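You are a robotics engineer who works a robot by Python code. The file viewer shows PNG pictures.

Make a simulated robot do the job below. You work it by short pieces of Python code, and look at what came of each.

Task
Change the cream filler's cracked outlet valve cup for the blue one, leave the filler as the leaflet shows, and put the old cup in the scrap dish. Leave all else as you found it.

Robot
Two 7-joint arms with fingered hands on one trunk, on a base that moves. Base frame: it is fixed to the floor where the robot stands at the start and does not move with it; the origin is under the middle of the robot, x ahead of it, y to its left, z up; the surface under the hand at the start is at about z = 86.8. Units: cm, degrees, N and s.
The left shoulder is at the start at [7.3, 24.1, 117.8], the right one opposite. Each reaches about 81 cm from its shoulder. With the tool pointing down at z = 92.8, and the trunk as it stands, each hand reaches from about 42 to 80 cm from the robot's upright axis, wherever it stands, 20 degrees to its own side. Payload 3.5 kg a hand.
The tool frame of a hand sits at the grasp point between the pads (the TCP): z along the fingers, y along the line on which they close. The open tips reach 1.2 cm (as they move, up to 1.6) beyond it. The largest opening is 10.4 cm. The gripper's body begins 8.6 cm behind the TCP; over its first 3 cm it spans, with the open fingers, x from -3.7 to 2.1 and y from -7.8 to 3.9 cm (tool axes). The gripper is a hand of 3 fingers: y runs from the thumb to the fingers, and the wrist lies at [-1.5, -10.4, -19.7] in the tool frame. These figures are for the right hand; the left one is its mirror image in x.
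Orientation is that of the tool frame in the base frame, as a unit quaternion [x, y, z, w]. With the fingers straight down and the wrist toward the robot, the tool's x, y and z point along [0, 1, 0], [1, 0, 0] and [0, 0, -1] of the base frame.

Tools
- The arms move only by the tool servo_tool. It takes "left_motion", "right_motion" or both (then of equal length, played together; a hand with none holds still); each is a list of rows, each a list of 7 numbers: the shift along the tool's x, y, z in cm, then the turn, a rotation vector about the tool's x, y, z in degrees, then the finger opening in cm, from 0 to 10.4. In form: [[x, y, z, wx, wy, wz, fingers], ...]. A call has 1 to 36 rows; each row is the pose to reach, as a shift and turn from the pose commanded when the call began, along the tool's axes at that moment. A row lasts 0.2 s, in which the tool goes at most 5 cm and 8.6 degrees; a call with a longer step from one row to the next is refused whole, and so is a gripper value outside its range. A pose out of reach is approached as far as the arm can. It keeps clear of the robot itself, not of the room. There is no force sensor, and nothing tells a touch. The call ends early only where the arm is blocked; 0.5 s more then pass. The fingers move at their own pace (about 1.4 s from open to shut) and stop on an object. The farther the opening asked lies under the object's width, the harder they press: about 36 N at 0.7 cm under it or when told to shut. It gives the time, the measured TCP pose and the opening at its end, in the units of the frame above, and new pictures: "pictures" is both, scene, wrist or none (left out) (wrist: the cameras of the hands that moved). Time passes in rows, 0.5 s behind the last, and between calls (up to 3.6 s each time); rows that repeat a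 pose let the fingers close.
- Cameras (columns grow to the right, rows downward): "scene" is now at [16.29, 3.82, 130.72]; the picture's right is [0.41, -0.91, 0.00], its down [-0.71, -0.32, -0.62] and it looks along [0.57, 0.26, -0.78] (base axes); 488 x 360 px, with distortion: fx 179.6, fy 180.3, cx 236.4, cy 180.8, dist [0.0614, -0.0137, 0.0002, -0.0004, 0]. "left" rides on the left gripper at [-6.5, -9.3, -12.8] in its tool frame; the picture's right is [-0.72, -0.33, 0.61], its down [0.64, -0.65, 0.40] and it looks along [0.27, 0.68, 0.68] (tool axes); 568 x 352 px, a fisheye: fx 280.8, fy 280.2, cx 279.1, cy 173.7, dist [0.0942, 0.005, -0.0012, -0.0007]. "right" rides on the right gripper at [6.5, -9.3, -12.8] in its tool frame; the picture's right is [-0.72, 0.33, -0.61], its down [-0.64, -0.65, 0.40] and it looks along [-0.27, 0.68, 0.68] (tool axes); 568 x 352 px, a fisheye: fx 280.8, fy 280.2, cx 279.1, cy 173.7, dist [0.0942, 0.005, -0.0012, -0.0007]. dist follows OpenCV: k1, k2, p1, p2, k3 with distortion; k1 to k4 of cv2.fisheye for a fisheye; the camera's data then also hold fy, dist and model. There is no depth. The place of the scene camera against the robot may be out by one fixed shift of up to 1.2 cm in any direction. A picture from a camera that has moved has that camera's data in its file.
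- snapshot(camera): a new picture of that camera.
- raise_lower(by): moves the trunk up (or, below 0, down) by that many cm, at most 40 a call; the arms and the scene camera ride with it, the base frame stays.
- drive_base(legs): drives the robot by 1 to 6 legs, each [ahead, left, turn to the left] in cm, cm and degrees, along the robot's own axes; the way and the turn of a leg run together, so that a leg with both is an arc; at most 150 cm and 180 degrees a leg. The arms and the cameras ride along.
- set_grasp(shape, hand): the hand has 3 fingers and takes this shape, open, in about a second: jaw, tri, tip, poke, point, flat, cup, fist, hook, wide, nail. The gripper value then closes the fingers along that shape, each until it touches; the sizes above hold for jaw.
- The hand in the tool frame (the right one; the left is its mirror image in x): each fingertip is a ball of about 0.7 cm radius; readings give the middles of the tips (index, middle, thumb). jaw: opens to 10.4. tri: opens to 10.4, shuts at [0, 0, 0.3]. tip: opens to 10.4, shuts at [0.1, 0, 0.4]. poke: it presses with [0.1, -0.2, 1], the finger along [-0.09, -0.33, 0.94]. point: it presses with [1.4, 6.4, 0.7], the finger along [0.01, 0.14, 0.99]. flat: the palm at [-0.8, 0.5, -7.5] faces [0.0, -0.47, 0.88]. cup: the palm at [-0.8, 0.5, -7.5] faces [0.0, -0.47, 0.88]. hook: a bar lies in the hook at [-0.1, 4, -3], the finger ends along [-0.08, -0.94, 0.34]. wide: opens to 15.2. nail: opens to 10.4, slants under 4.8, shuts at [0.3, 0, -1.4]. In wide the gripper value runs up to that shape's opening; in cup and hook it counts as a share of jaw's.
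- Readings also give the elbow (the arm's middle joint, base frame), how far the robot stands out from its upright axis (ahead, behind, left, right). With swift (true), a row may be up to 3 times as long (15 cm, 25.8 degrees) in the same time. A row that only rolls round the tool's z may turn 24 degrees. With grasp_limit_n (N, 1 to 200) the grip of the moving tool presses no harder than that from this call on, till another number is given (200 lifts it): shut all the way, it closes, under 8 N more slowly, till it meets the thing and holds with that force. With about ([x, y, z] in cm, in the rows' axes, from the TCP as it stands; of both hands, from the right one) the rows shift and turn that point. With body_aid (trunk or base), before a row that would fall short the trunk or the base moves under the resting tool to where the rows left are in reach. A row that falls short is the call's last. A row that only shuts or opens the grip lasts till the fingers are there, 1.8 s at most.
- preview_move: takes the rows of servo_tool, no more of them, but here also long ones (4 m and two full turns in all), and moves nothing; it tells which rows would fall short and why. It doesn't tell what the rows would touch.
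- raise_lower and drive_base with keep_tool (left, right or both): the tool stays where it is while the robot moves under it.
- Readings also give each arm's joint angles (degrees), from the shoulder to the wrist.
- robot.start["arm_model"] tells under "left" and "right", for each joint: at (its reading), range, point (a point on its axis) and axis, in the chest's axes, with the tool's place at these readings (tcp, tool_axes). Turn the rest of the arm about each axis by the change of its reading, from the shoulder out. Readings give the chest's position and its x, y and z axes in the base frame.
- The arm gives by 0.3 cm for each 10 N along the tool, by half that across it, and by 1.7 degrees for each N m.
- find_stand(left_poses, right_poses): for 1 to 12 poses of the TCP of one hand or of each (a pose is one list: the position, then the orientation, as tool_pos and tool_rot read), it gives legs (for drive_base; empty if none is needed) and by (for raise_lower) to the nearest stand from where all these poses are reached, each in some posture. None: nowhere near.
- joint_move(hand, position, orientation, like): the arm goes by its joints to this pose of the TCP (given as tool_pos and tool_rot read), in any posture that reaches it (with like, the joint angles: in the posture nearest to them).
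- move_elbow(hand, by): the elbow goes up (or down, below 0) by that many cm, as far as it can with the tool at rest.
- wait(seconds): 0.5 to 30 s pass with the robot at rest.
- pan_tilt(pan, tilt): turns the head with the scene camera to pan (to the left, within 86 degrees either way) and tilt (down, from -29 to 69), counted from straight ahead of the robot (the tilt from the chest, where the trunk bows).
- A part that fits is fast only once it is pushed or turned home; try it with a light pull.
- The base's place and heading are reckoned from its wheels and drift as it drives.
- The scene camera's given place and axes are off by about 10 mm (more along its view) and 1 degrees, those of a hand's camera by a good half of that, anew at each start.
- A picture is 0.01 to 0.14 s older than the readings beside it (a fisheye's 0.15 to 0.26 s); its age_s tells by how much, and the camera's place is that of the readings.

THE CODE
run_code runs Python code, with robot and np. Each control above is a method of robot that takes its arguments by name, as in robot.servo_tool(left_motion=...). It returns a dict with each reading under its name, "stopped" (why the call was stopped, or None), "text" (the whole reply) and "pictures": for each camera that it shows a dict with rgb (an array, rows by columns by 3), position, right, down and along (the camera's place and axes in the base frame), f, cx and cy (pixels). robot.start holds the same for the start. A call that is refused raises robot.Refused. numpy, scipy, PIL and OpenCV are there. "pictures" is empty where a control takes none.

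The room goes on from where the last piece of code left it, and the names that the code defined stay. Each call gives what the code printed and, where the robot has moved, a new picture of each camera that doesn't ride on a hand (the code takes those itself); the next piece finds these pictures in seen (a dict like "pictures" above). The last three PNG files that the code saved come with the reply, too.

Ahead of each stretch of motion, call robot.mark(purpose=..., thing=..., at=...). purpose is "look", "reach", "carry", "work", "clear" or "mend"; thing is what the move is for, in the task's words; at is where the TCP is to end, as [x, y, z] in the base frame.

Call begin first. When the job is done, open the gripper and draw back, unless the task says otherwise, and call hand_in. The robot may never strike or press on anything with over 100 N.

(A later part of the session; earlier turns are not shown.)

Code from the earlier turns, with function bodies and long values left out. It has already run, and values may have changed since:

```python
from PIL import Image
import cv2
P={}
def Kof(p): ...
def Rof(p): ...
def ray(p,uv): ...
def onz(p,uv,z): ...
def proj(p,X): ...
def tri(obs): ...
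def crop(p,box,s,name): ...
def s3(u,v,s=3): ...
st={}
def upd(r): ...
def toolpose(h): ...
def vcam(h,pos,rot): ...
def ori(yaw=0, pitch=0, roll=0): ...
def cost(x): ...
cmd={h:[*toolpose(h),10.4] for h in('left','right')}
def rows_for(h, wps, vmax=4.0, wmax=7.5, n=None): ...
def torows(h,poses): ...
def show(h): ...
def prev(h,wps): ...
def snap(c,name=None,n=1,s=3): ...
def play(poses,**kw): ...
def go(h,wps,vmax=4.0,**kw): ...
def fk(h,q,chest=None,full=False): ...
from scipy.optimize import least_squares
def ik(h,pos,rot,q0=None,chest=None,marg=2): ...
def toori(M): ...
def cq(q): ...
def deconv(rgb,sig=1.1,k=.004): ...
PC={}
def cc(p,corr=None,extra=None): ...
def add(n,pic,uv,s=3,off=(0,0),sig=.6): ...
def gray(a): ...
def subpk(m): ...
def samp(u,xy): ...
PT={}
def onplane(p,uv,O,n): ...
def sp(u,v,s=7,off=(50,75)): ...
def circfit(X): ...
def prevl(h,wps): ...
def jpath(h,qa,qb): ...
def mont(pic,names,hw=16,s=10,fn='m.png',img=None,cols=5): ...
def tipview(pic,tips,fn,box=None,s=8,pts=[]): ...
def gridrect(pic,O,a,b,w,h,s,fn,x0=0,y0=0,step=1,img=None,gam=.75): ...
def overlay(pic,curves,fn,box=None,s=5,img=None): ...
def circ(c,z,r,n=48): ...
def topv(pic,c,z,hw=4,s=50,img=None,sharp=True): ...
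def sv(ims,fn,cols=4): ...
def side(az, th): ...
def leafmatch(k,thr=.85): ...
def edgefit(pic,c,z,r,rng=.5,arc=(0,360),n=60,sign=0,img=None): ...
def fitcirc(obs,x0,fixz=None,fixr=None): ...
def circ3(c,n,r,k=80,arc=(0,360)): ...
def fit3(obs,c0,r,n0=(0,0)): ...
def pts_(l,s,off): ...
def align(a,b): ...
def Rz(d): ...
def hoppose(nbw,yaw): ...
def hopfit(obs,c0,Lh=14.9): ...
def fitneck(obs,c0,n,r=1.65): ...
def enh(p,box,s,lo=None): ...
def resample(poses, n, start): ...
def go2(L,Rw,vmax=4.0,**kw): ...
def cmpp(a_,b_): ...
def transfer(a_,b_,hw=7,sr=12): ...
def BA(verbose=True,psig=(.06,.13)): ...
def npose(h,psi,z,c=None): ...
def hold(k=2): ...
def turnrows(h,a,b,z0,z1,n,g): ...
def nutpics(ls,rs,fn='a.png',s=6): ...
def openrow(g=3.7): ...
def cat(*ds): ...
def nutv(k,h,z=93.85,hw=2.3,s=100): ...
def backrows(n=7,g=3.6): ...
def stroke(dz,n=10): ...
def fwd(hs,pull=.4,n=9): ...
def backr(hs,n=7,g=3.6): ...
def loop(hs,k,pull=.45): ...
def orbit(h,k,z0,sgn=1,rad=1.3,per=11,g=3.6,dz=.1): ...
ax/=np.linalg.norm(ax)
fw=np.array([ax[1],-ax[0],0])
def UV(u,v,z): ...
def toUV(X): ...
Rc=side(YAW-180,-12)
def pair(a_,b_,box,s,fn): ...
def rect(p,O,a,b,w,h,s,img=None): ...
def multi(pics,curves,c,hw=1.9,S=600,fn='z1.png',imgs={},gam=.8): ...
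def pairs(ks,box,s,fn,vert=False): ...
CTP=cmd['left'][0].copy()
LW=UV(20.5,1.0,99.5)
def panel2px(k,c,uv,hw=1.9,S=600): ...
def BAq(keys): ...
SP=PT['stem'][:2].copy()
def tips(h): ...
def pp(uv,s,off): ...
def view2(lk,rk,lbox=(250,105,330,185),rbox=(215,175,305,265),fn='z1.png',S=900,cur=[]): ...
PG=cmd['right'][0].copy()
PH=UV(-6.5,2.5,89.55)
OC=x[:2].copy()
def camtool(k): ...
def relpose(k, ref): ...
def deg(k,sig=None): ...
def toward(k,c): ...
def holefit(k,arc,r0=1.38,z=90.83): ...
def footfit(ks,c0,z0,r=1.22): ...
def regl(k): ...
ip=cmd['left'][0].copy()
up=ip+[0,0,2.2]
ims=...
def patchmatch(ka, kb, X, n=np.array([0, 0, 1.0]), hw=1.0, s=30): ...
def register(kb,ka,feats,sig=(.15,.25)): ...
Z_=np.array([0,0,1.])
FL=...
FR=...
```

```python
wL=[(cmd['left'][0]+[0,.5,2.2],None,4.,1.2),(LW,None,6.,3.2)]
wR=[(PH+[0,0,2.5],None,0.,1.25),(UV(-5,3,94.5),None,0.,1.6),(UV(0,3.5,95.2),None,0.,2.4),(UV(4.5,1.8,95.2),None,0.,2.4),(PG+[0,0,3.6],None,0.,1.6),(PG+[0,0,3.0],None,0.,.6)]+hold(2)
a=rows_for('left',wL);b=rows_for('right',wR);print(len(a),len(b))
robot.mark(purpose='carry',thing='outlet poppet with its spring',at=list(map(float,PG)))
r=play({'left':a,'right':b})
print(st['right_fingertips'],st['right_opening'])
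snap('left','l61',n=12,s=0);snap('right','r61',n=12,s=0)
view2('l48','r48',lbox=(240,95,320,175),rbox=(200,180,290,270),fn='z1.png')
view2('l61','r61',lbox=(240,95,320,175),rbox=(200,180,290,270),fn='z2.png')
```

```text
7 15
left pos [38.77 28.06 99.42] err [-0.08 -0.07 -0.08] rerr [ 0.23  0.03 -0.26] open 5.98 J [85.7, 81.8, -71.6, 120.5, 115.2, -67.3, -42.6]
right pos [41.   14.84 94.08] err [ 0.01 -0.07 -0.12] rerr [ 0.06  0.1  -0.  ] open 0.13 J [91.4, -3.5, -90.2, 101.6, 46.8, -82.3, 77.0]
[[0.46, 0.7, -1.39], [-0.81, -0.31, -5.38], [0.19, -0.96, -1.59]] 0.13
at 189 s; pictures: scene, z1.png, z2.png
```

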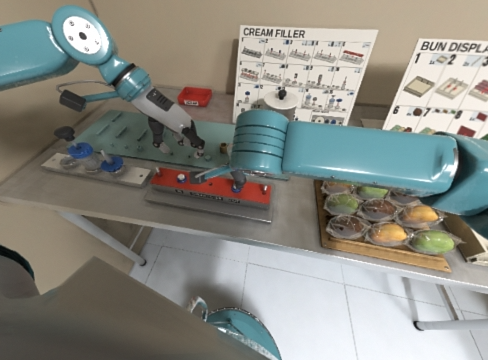

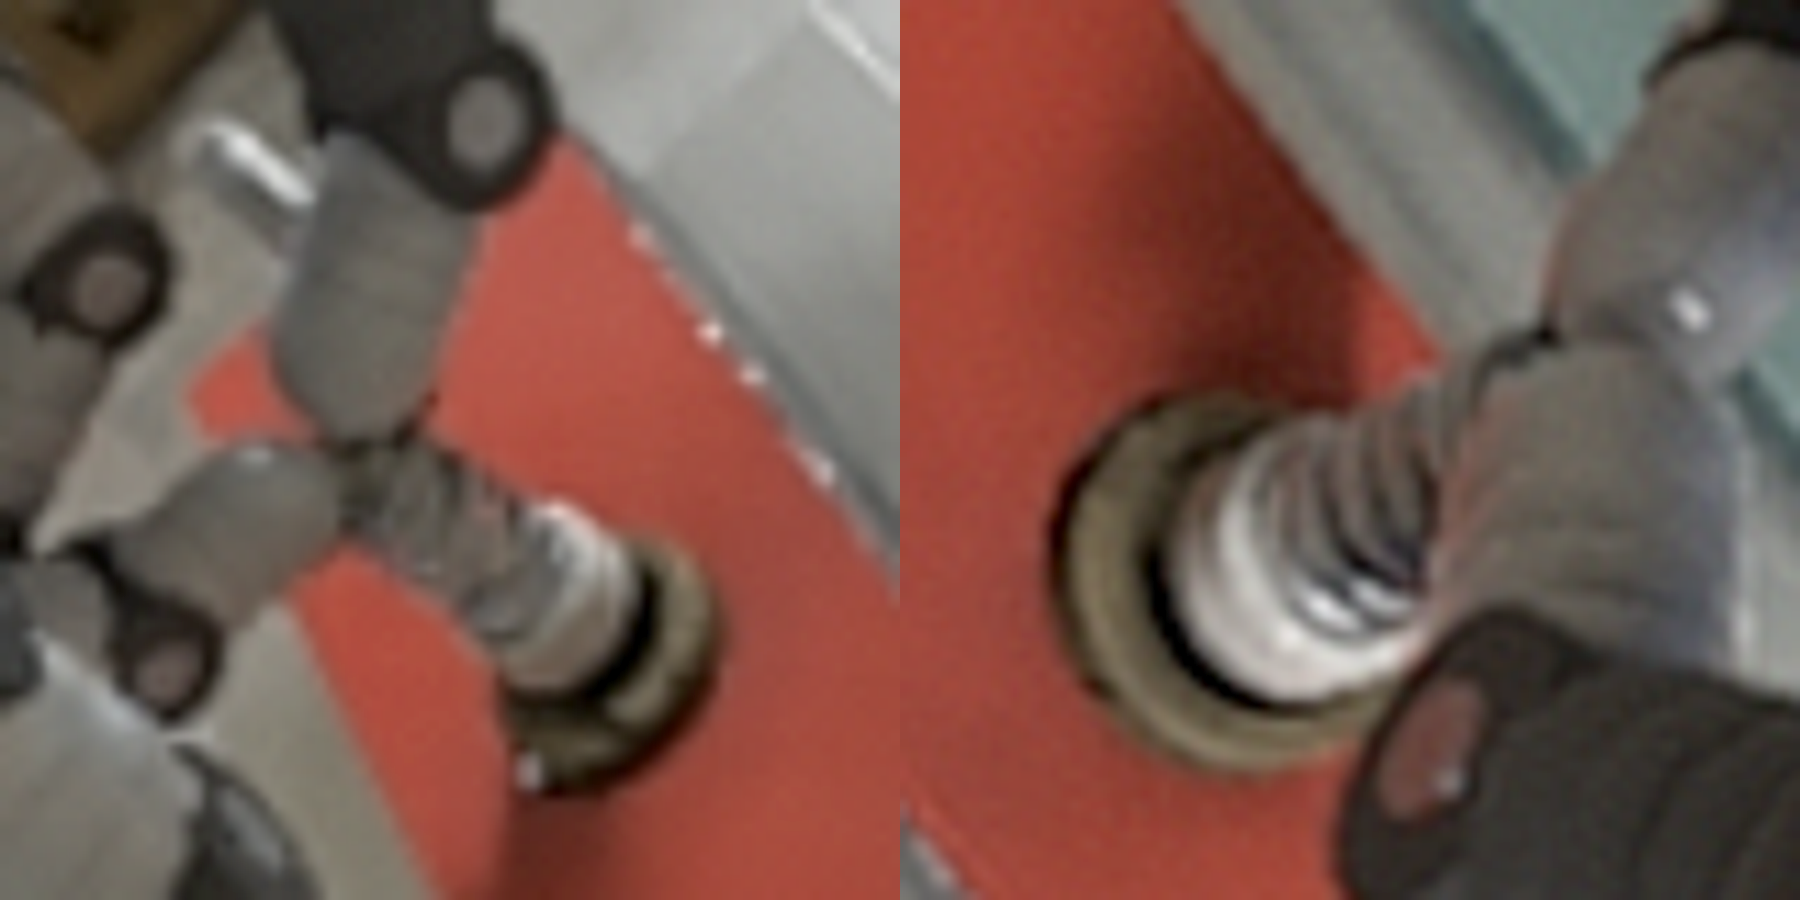

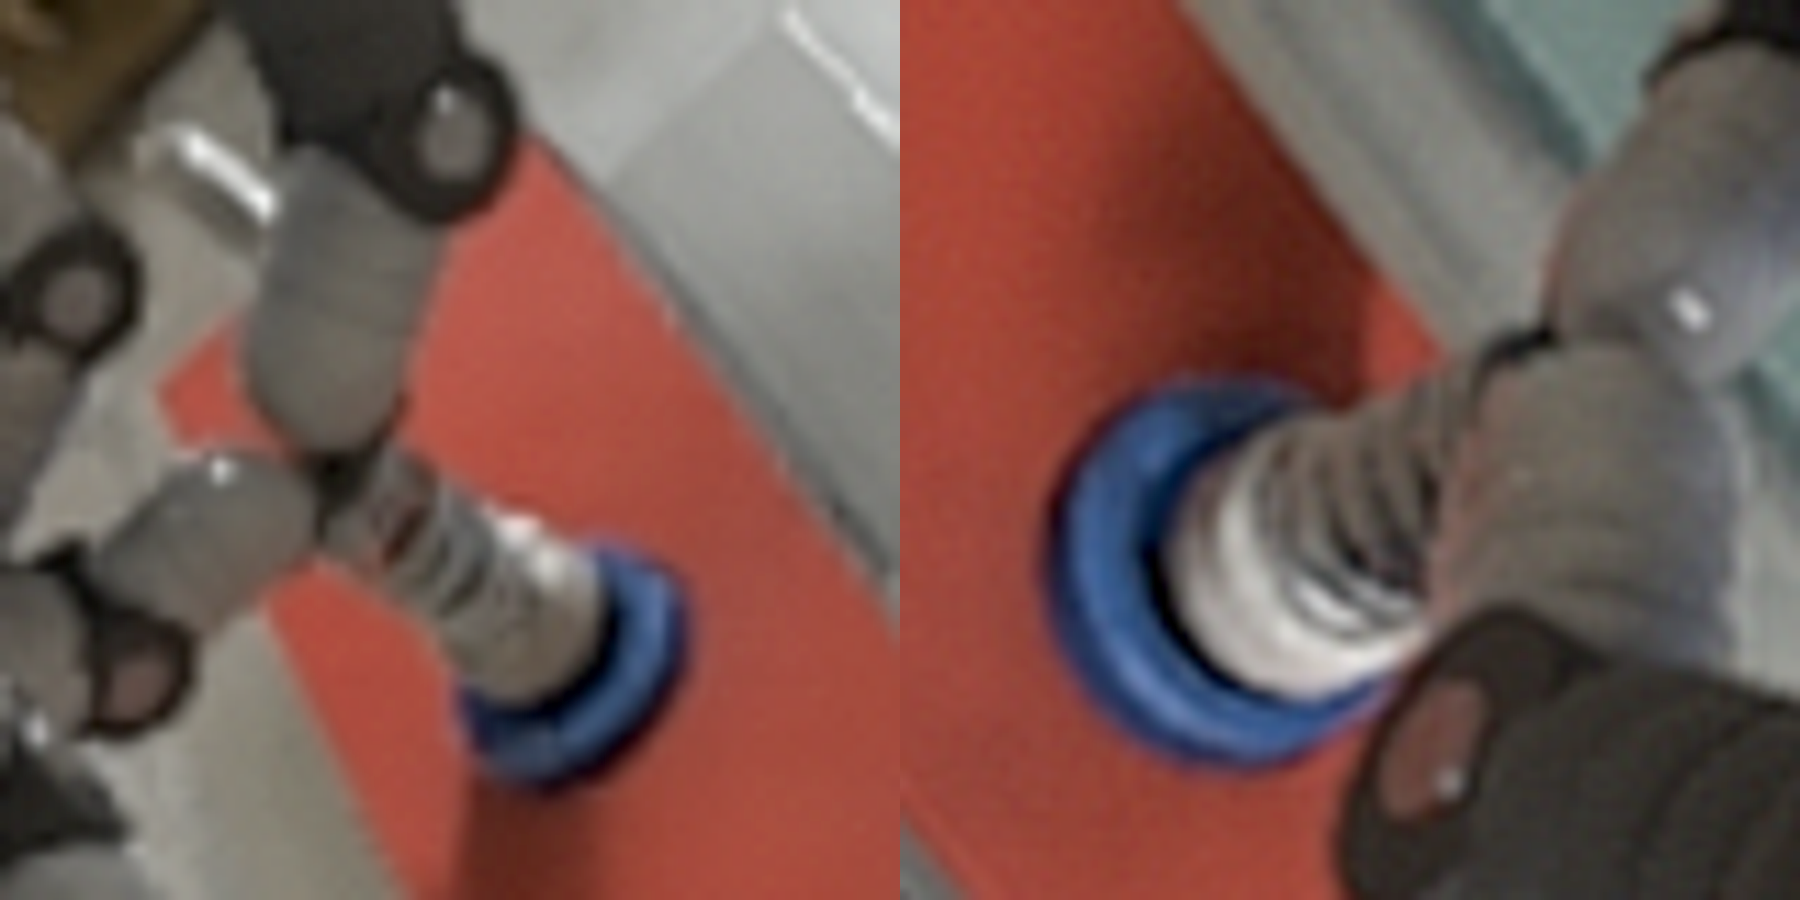

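```python
OC=np.array([40.88,14.98])
FL2=[(PT['baseNR'],Z_,1.),(PT['gmid'],Z_,.9),(PT['inpop'],Z_,1.5),(PT['baseNL'],Z_,1.),(UV(28.45,0,93),-fw,1.)]
register('l61','l43',FL2)
FR2=[(PT['gmid'],Z_,.9),(PT['inpop'],Z_,1.5),(UV(7.2,-2.85,89.3),-fw,1.3),(UV(14,-2.85,89.3),-fw,1.3),(np.array([54,17.3,88]),Z_,1.8),(PT['peg3'],Z_,1.3)]
register('r61','r43',FR2)
def rimreg(k,apply=True):
    a=toward(k,OC);e=edgefit(k,OC,90.85,1.3,.25,arc=(a-75,a+75),img=deg(k));x,res=fitcirc([(k,e)],[*OC,90.85,1.32],fixz=90.85,fixr=1.32);print(k,'cup base',x,res)
rimreg('l61');rimreg('r61')
def headfit(ks,c0,z0,r=.82):
    obs=[]
    for k in ks:
        a=toward(k,c0);obs.append((k,edgefit(k,c0,z0,r,.22,arc=(a-70,a+70),img=deg(k),sign=-1)))
    x,res=fitcirc(obs,[*c0,z0,r],fixr=r);return x,res,obs
x,res,obs=headfit(['l61','r61'],OC+[-.1,0],91.7);x,res,obs=headfit(['l61','r61'],x[:2],x[2]);print(x,res)
multi(['r61','l61'],[circ(OC,91.28,1.27,40),circ(OC,91.25,.88,30),circ(x,x[2],.82,40),circ(x,x[2]+.75,.82,20)],[*OC,92.],hw=2.,S=900,fn='z1.png');
```

```text
l61 5 res [ 0.1 -0.  -0.3  0.1 -0.1  0.  -0.   0.3  0.9 -0.6] [ 0.15 -0.04  0.06 -0.15 -0.15  0.03]
r61 4 res [-0.  -0.6  0.  -0.1  0.1  0.8 -0.1  0.2] [ 0.13 -0.07 -0.07 -0.07 -0.25 -0.14]
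l61 cup base [40.86 15.   90.85  1.32] 0.024697839191472948
r61 cup base [41.   15.03 90.85  1.32] 0.03329880898200577
[40.9  14.78 91.54  0.82] 0.016902329695105356
at 189 s; pictures: z1.png
```

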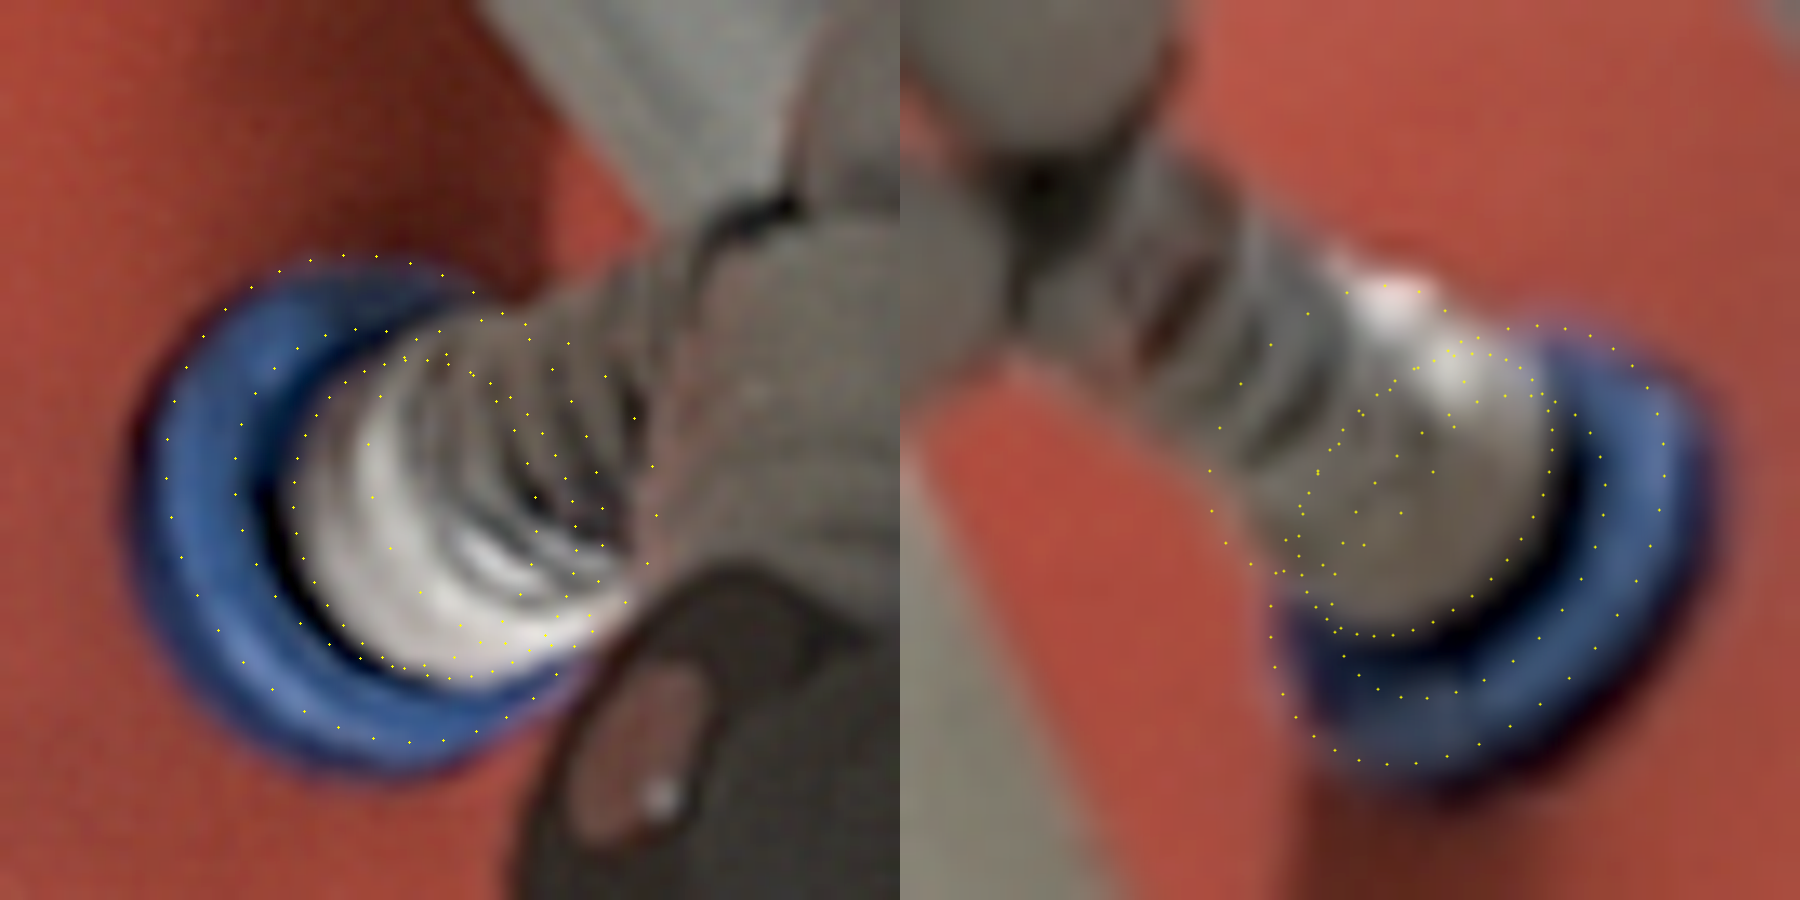

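```python
q=cmd['right'][0]+[.04,.17,-.12]
r=go('right',[(q,None,0.)]+hold(2))
snap('left','l62',n=12,s=0);snap('right','r62',n=12,s=0);relpose('l62','l61')
relpose('r62','r61');P['r62']['position']=P['r61']['position']+np.array([.04,.17,-.12]);register('r62','r43',FR2)
x,res,obs=headfit(['l62','r62'],OC,91.45);x,res,obs=headfit(['l62','r62'],x[:2],x[2]);print(x,res)
multi(['r62','l62'],[circ(OC,91.28,1.27,40),circ(OC,91.25,.88,30),circ(x,x[2],.82,40)],[*OC,92.],hw=2.,S=900,fn='z1.png');
```

```text
right pos [40.98 15.06 93.96] err [-0.05 -0.02 -0.12] rerr [ 0.06  0.1  -0.  ] open 0.13 J [91.3, -3.8, -90.3, 101.1, 46.7, -82.1, 76.9]
r62 4 res [-0.  -0.5  0.  -0.1  0.1  0.8 -0.1  0.1] [ 0.14 -0.06 -0.11 -0.04 -0.2  -0.13]
[40.9  14.92 91.49  0.82] 0.008796978074976869
at 190 s; pictures: scene, z1.png
```

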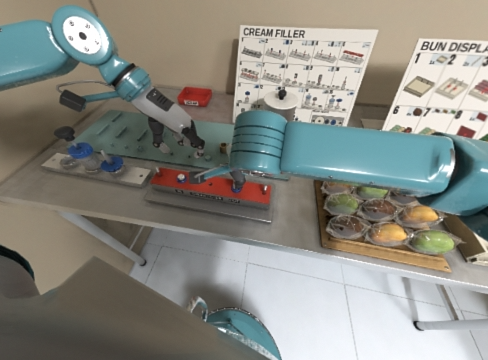

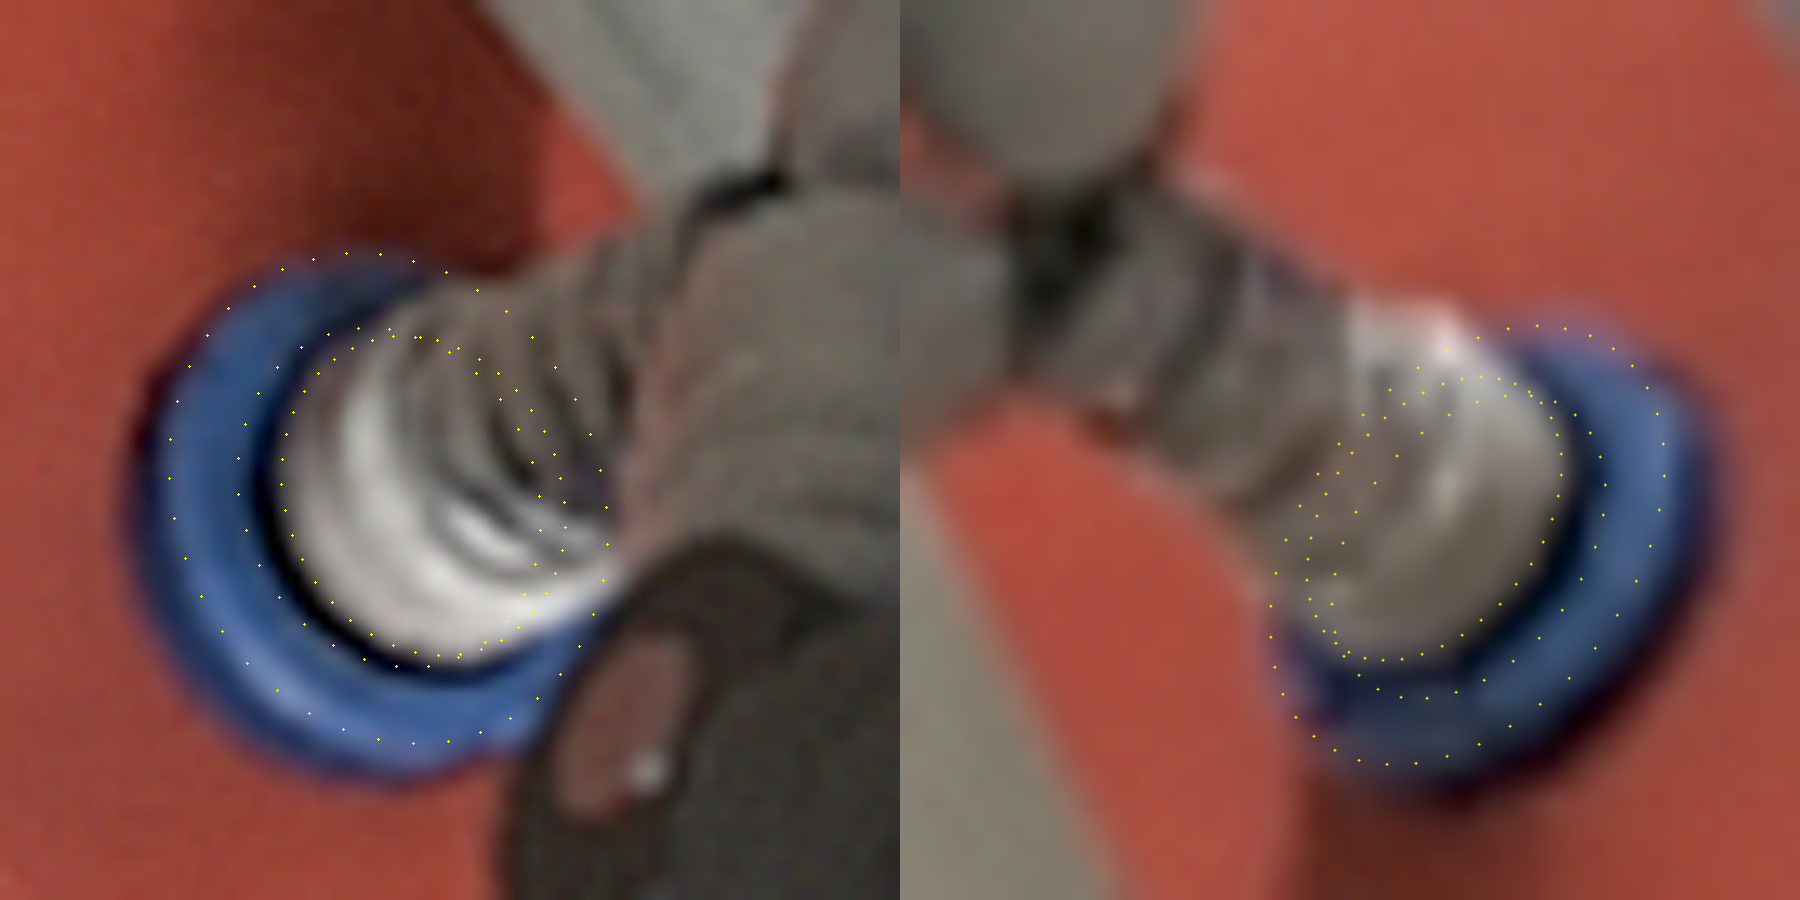

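```python
q=cmd['right'][0]+[0,.02,-1.0]
r=go('right',[(q,None,0.,.17)]+hold(1))
print(st['right_fingertips'],st['right_opening'])
snap('left','l63',n=8,s=0);snap('right','r63',n=8,s=0)
view2('l63','r63',lbox=(240,95,320,175),rbox=(200,180,290,270),fn='z2.png')
```

```text
right pos [41.05 15.11 93.2 ] err [0.02 0.01 0.12] rerr [ 0.06  0.1  -0.  ] open 0.13 J [90.4, -3.9, -91.2, 100.8, 45.6, -81.6, 77.2]
[[0.46, 0.7, -1.39], [-0.81, -0.31, -5.38], [0.19, -0.96, -1.59]] 0.13
at 192 s; pictures: scene, z2.png
```

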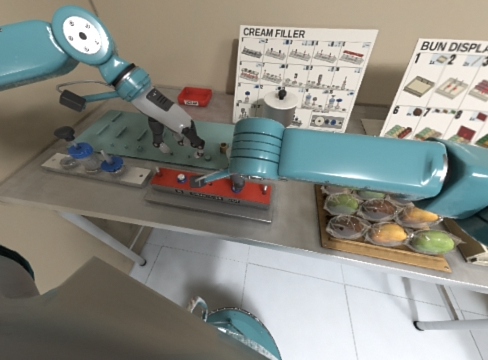

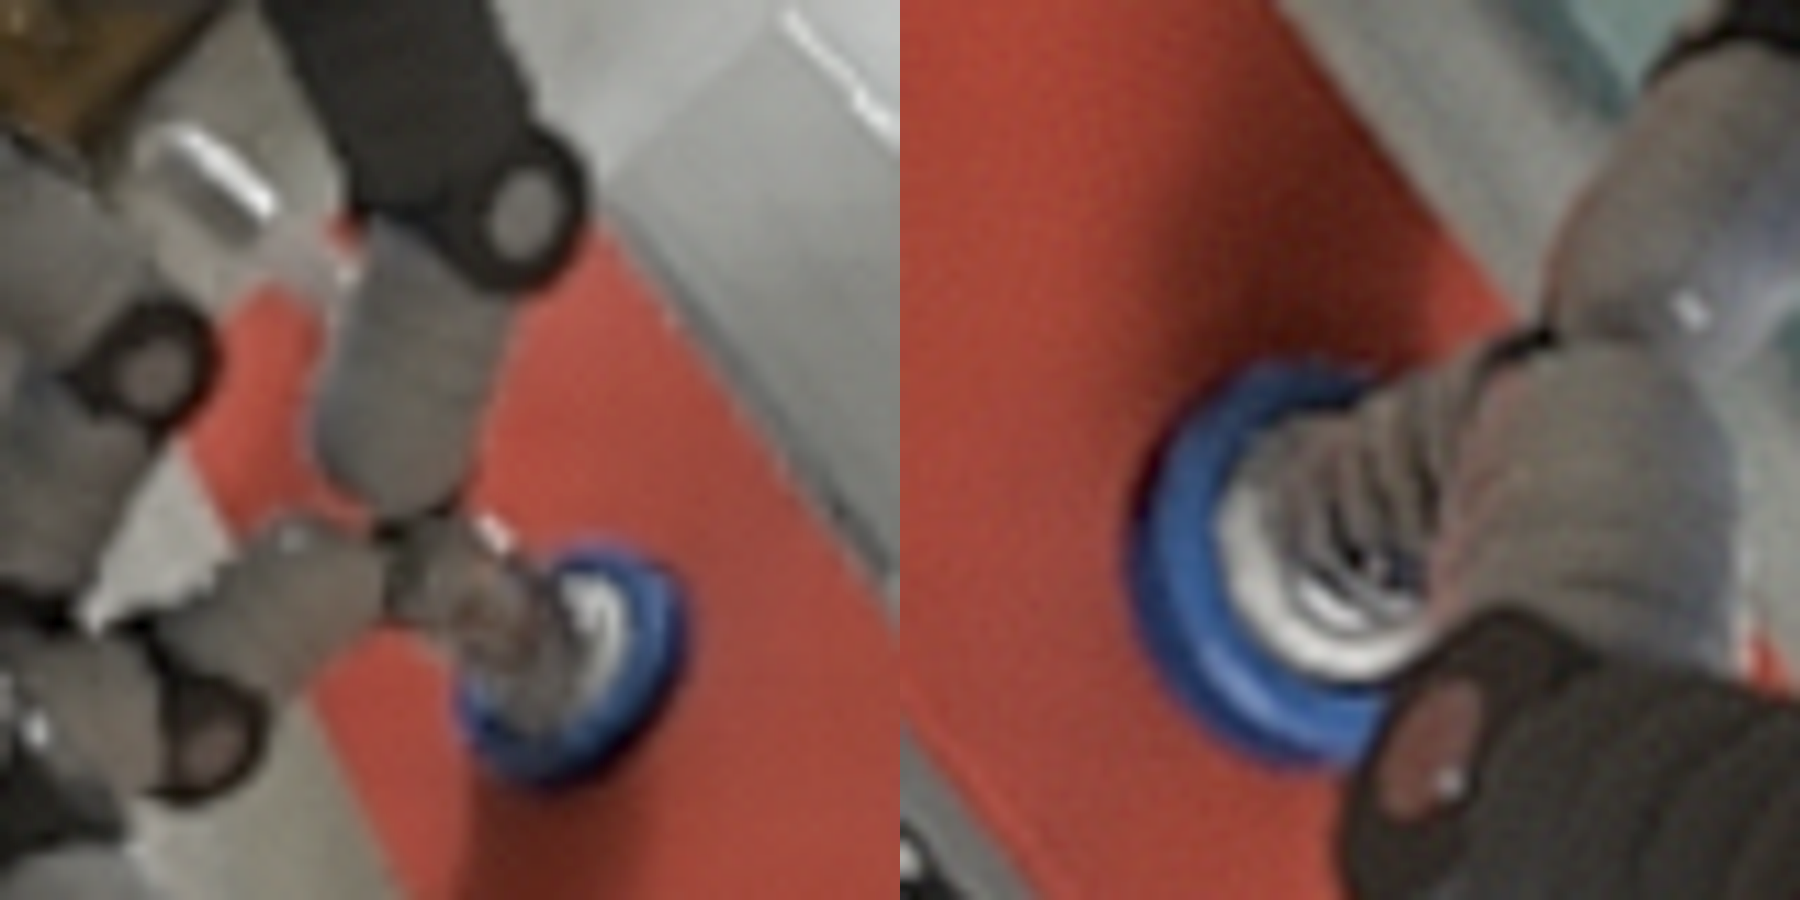

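```python
q=PG+[.03,.13,.17]
robot.mark(purpose='carry',thing='outlet poppet with its spring',at=list(map(float,q)))
r=go('right',[(q+[0,.03,.3],None,0.,.35),(q,None,0.,.16)])
robot.mark(purpose='clear',thing='outlet poppet with its spring',at=[40.85,14.93,99.0])
r=go('right',[(None,None,1.6),(q+[0,0,1.],None,1.6,.5),([40.85,14.93,99.0],None,4.,2.3)]+hold(2))
snap('left','l64',n=12,s=0);snap('right','r64',n=12,s=0)
register('l64','l43',FL2);register('r64','r43',FR2)
cur=[circ(OC,91.28,1.27,30),circ(SP,92.3,.33,12)]
a=multi(['r43','l43'],cur,[*OC,91.3],S=700,fn=None);b=multi(['r64','l64'],cur,[*OC,91.3],S=700,fn=None)
Image.fromarray(np.vstack([a,b])).save('z1.png');crop(P['l64'],(0,0,568,352),2.5,'z2.png')
```

```text
right pos [41.09 15.04 91.6 ] err [0.07 0.   0.23] rerr [ 0.1  -0.06 -0.  ] open 0.14 J [88.6, -3.9, -92.8, 100.2, 43.5, -80.4, 77.6]
right pos [40.85 14.99 99.06] err [0.   0.06 0.06] rerr [ 0.06  0.1  -0.  ] open 3.99 J [97.2, -4.1, -85.8, 101.9, 53.4, -85.2, 76.0]
l64 5 res [ 0.  -0.1 -0.2  0.1 -0.1 -0.  -0.   0.3  0.4 -0.5] [ 0.17 -0.01  0.02 -0.04 -0.18  0.  ]
r64 6 res [ 0.1 -0.1  0.2 -0.  -0.3  0.1  0.   0.3  0.2 -0.3 -0.4  0. ] [-0.02  0.05 -0.05  0.11 -0.05 -0.24]
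at 196 s; pictures: scene, z1.png, z2.png
```

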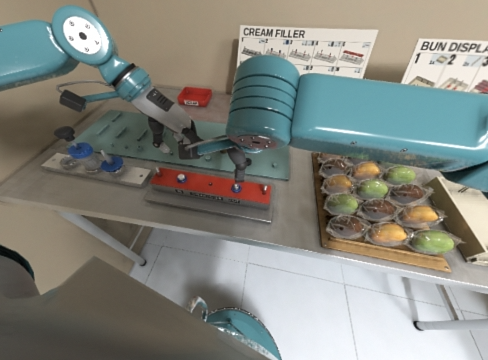

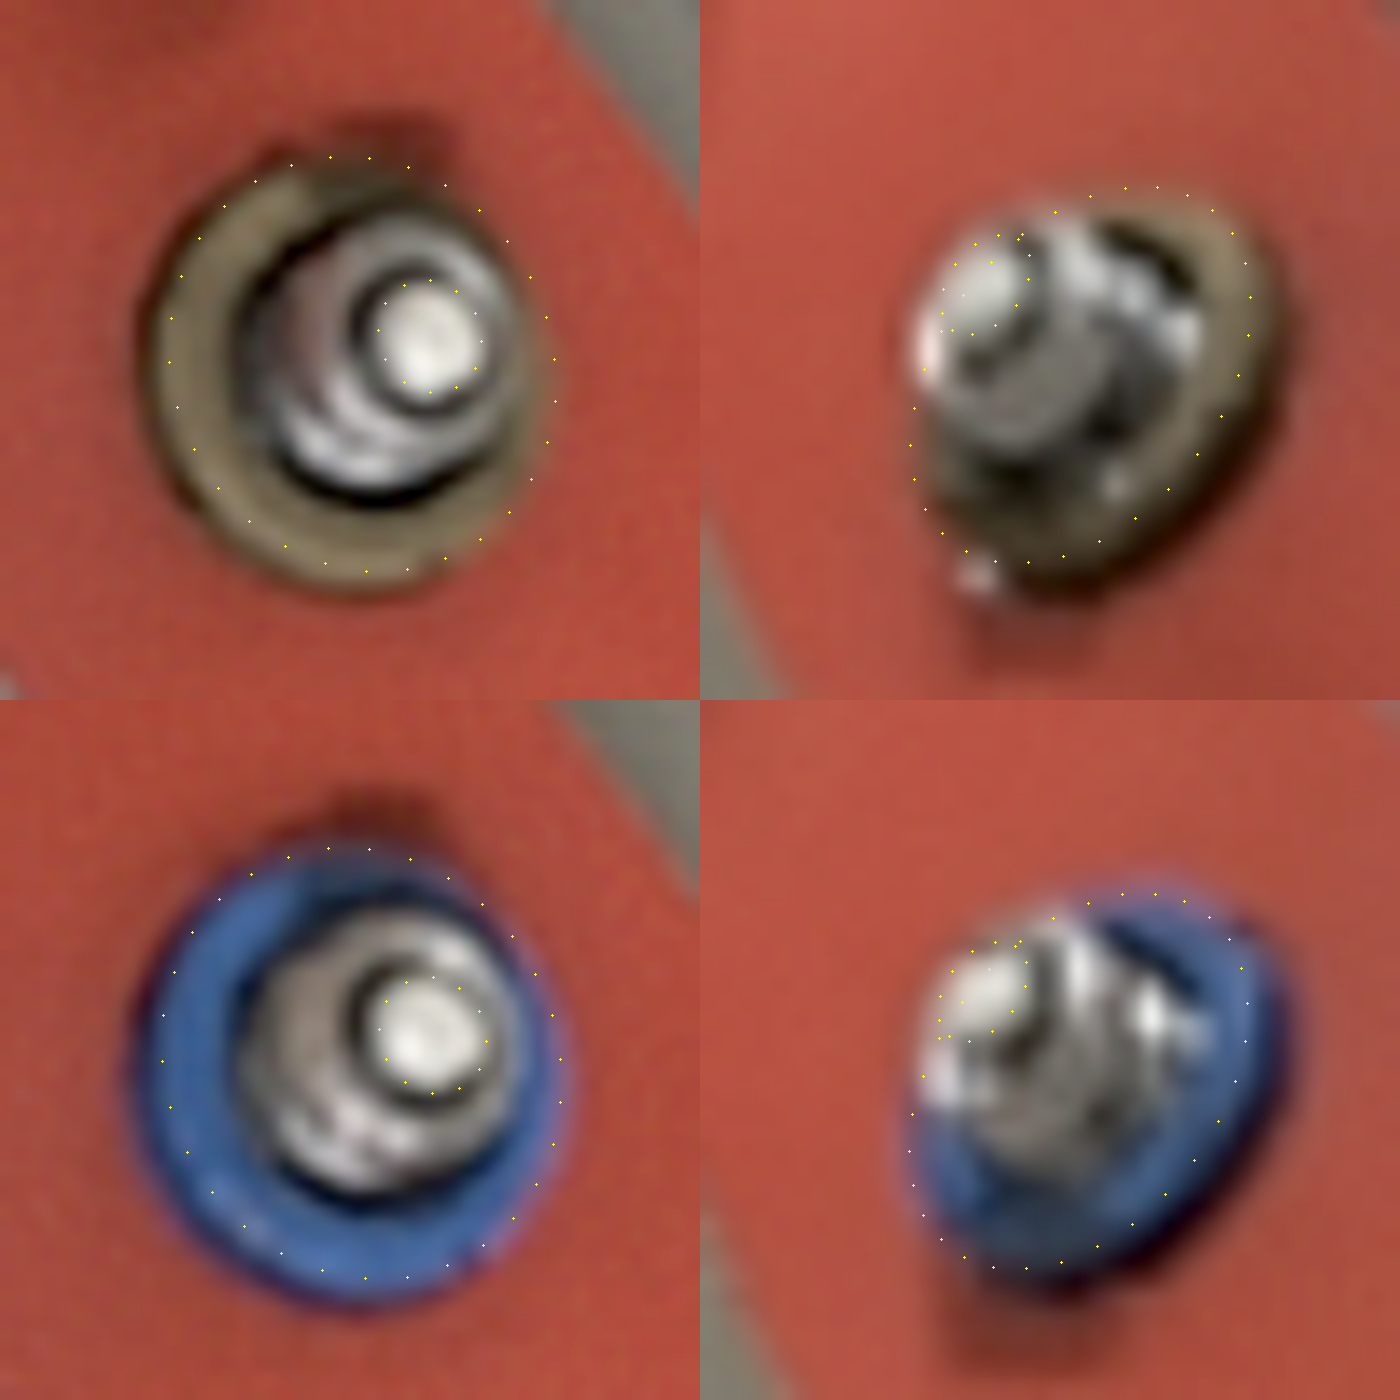

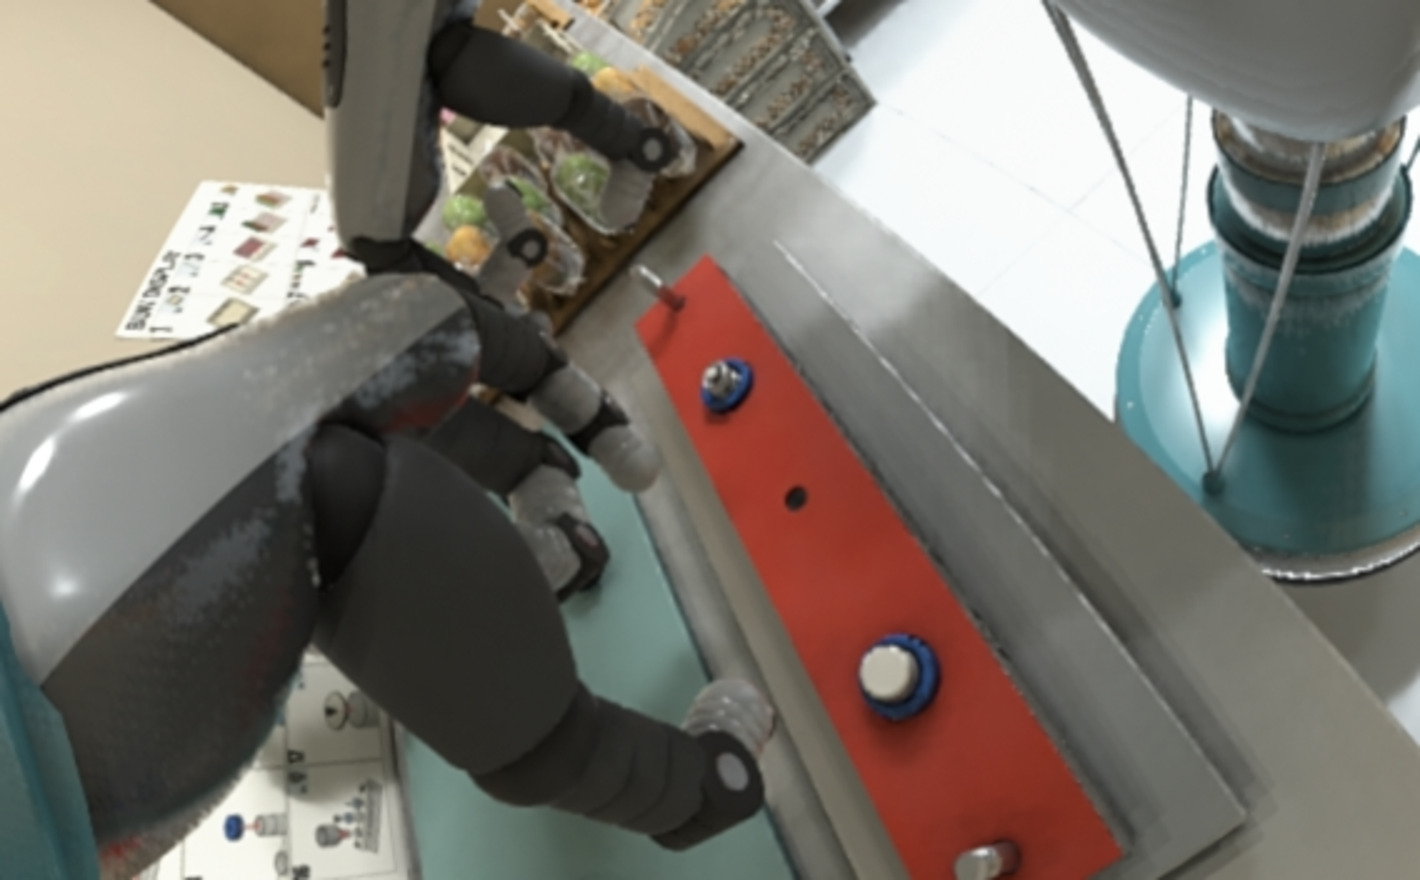

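```python
robot.mark(purpose='reach',thing='cover with pump and nozzle',at=list(map(float,CTP)))
r=upd(robot.set_grasp(shape='jaw',hand='left'));cmd['left'][2]=10.4
r=upd(robot.set_grasp(shape='jaw',hand='right'));cmd['right'][2]=10.4
wL=[(UV(30,1,104),None,9.,3.6),(UV(40,1,105.2),Rc,8.,3.6),(CTP+[0,0,9.5],Rc,7.,3.4)]
wR=[([48,1.5,99.],ori(62),4.,2.6),([48,1.5,96.5],None,4.,1.3)]
a=rows_for('left',wL+hold(1));b=rows_for('right',wR);print(len(a),len(b))
r=play({'left':a,'right':b})
snap('left','l65',n=8,s=2.5);snap('scene','s65',n=8,s=0);snap('right','r65',n=8,s=2.5)
crop(P['s65'],(20,100,180,210),10,'z1.png')
```

```text
10 8
left pos [ 32.21  56.7  105.04] err [-0.03 -0.18  0.19] rerr [-0.27 -0.28 -0.17] open 7.18 J [91.4, 104.2, -70.9, 82.8, 129.0, -94.9, -96.5]
right pos [47.97  1.46 96.49] err [-0.03 -0.04 -0.01] rerr [ 0.06  0.22 -0.13] open 3.81 J [92.1, 26.5, -83.7, 104.4, 74.4, -59.2, 18.1]
at 200 s; pictures: scene, l65.png, r65.png, z1.png
```

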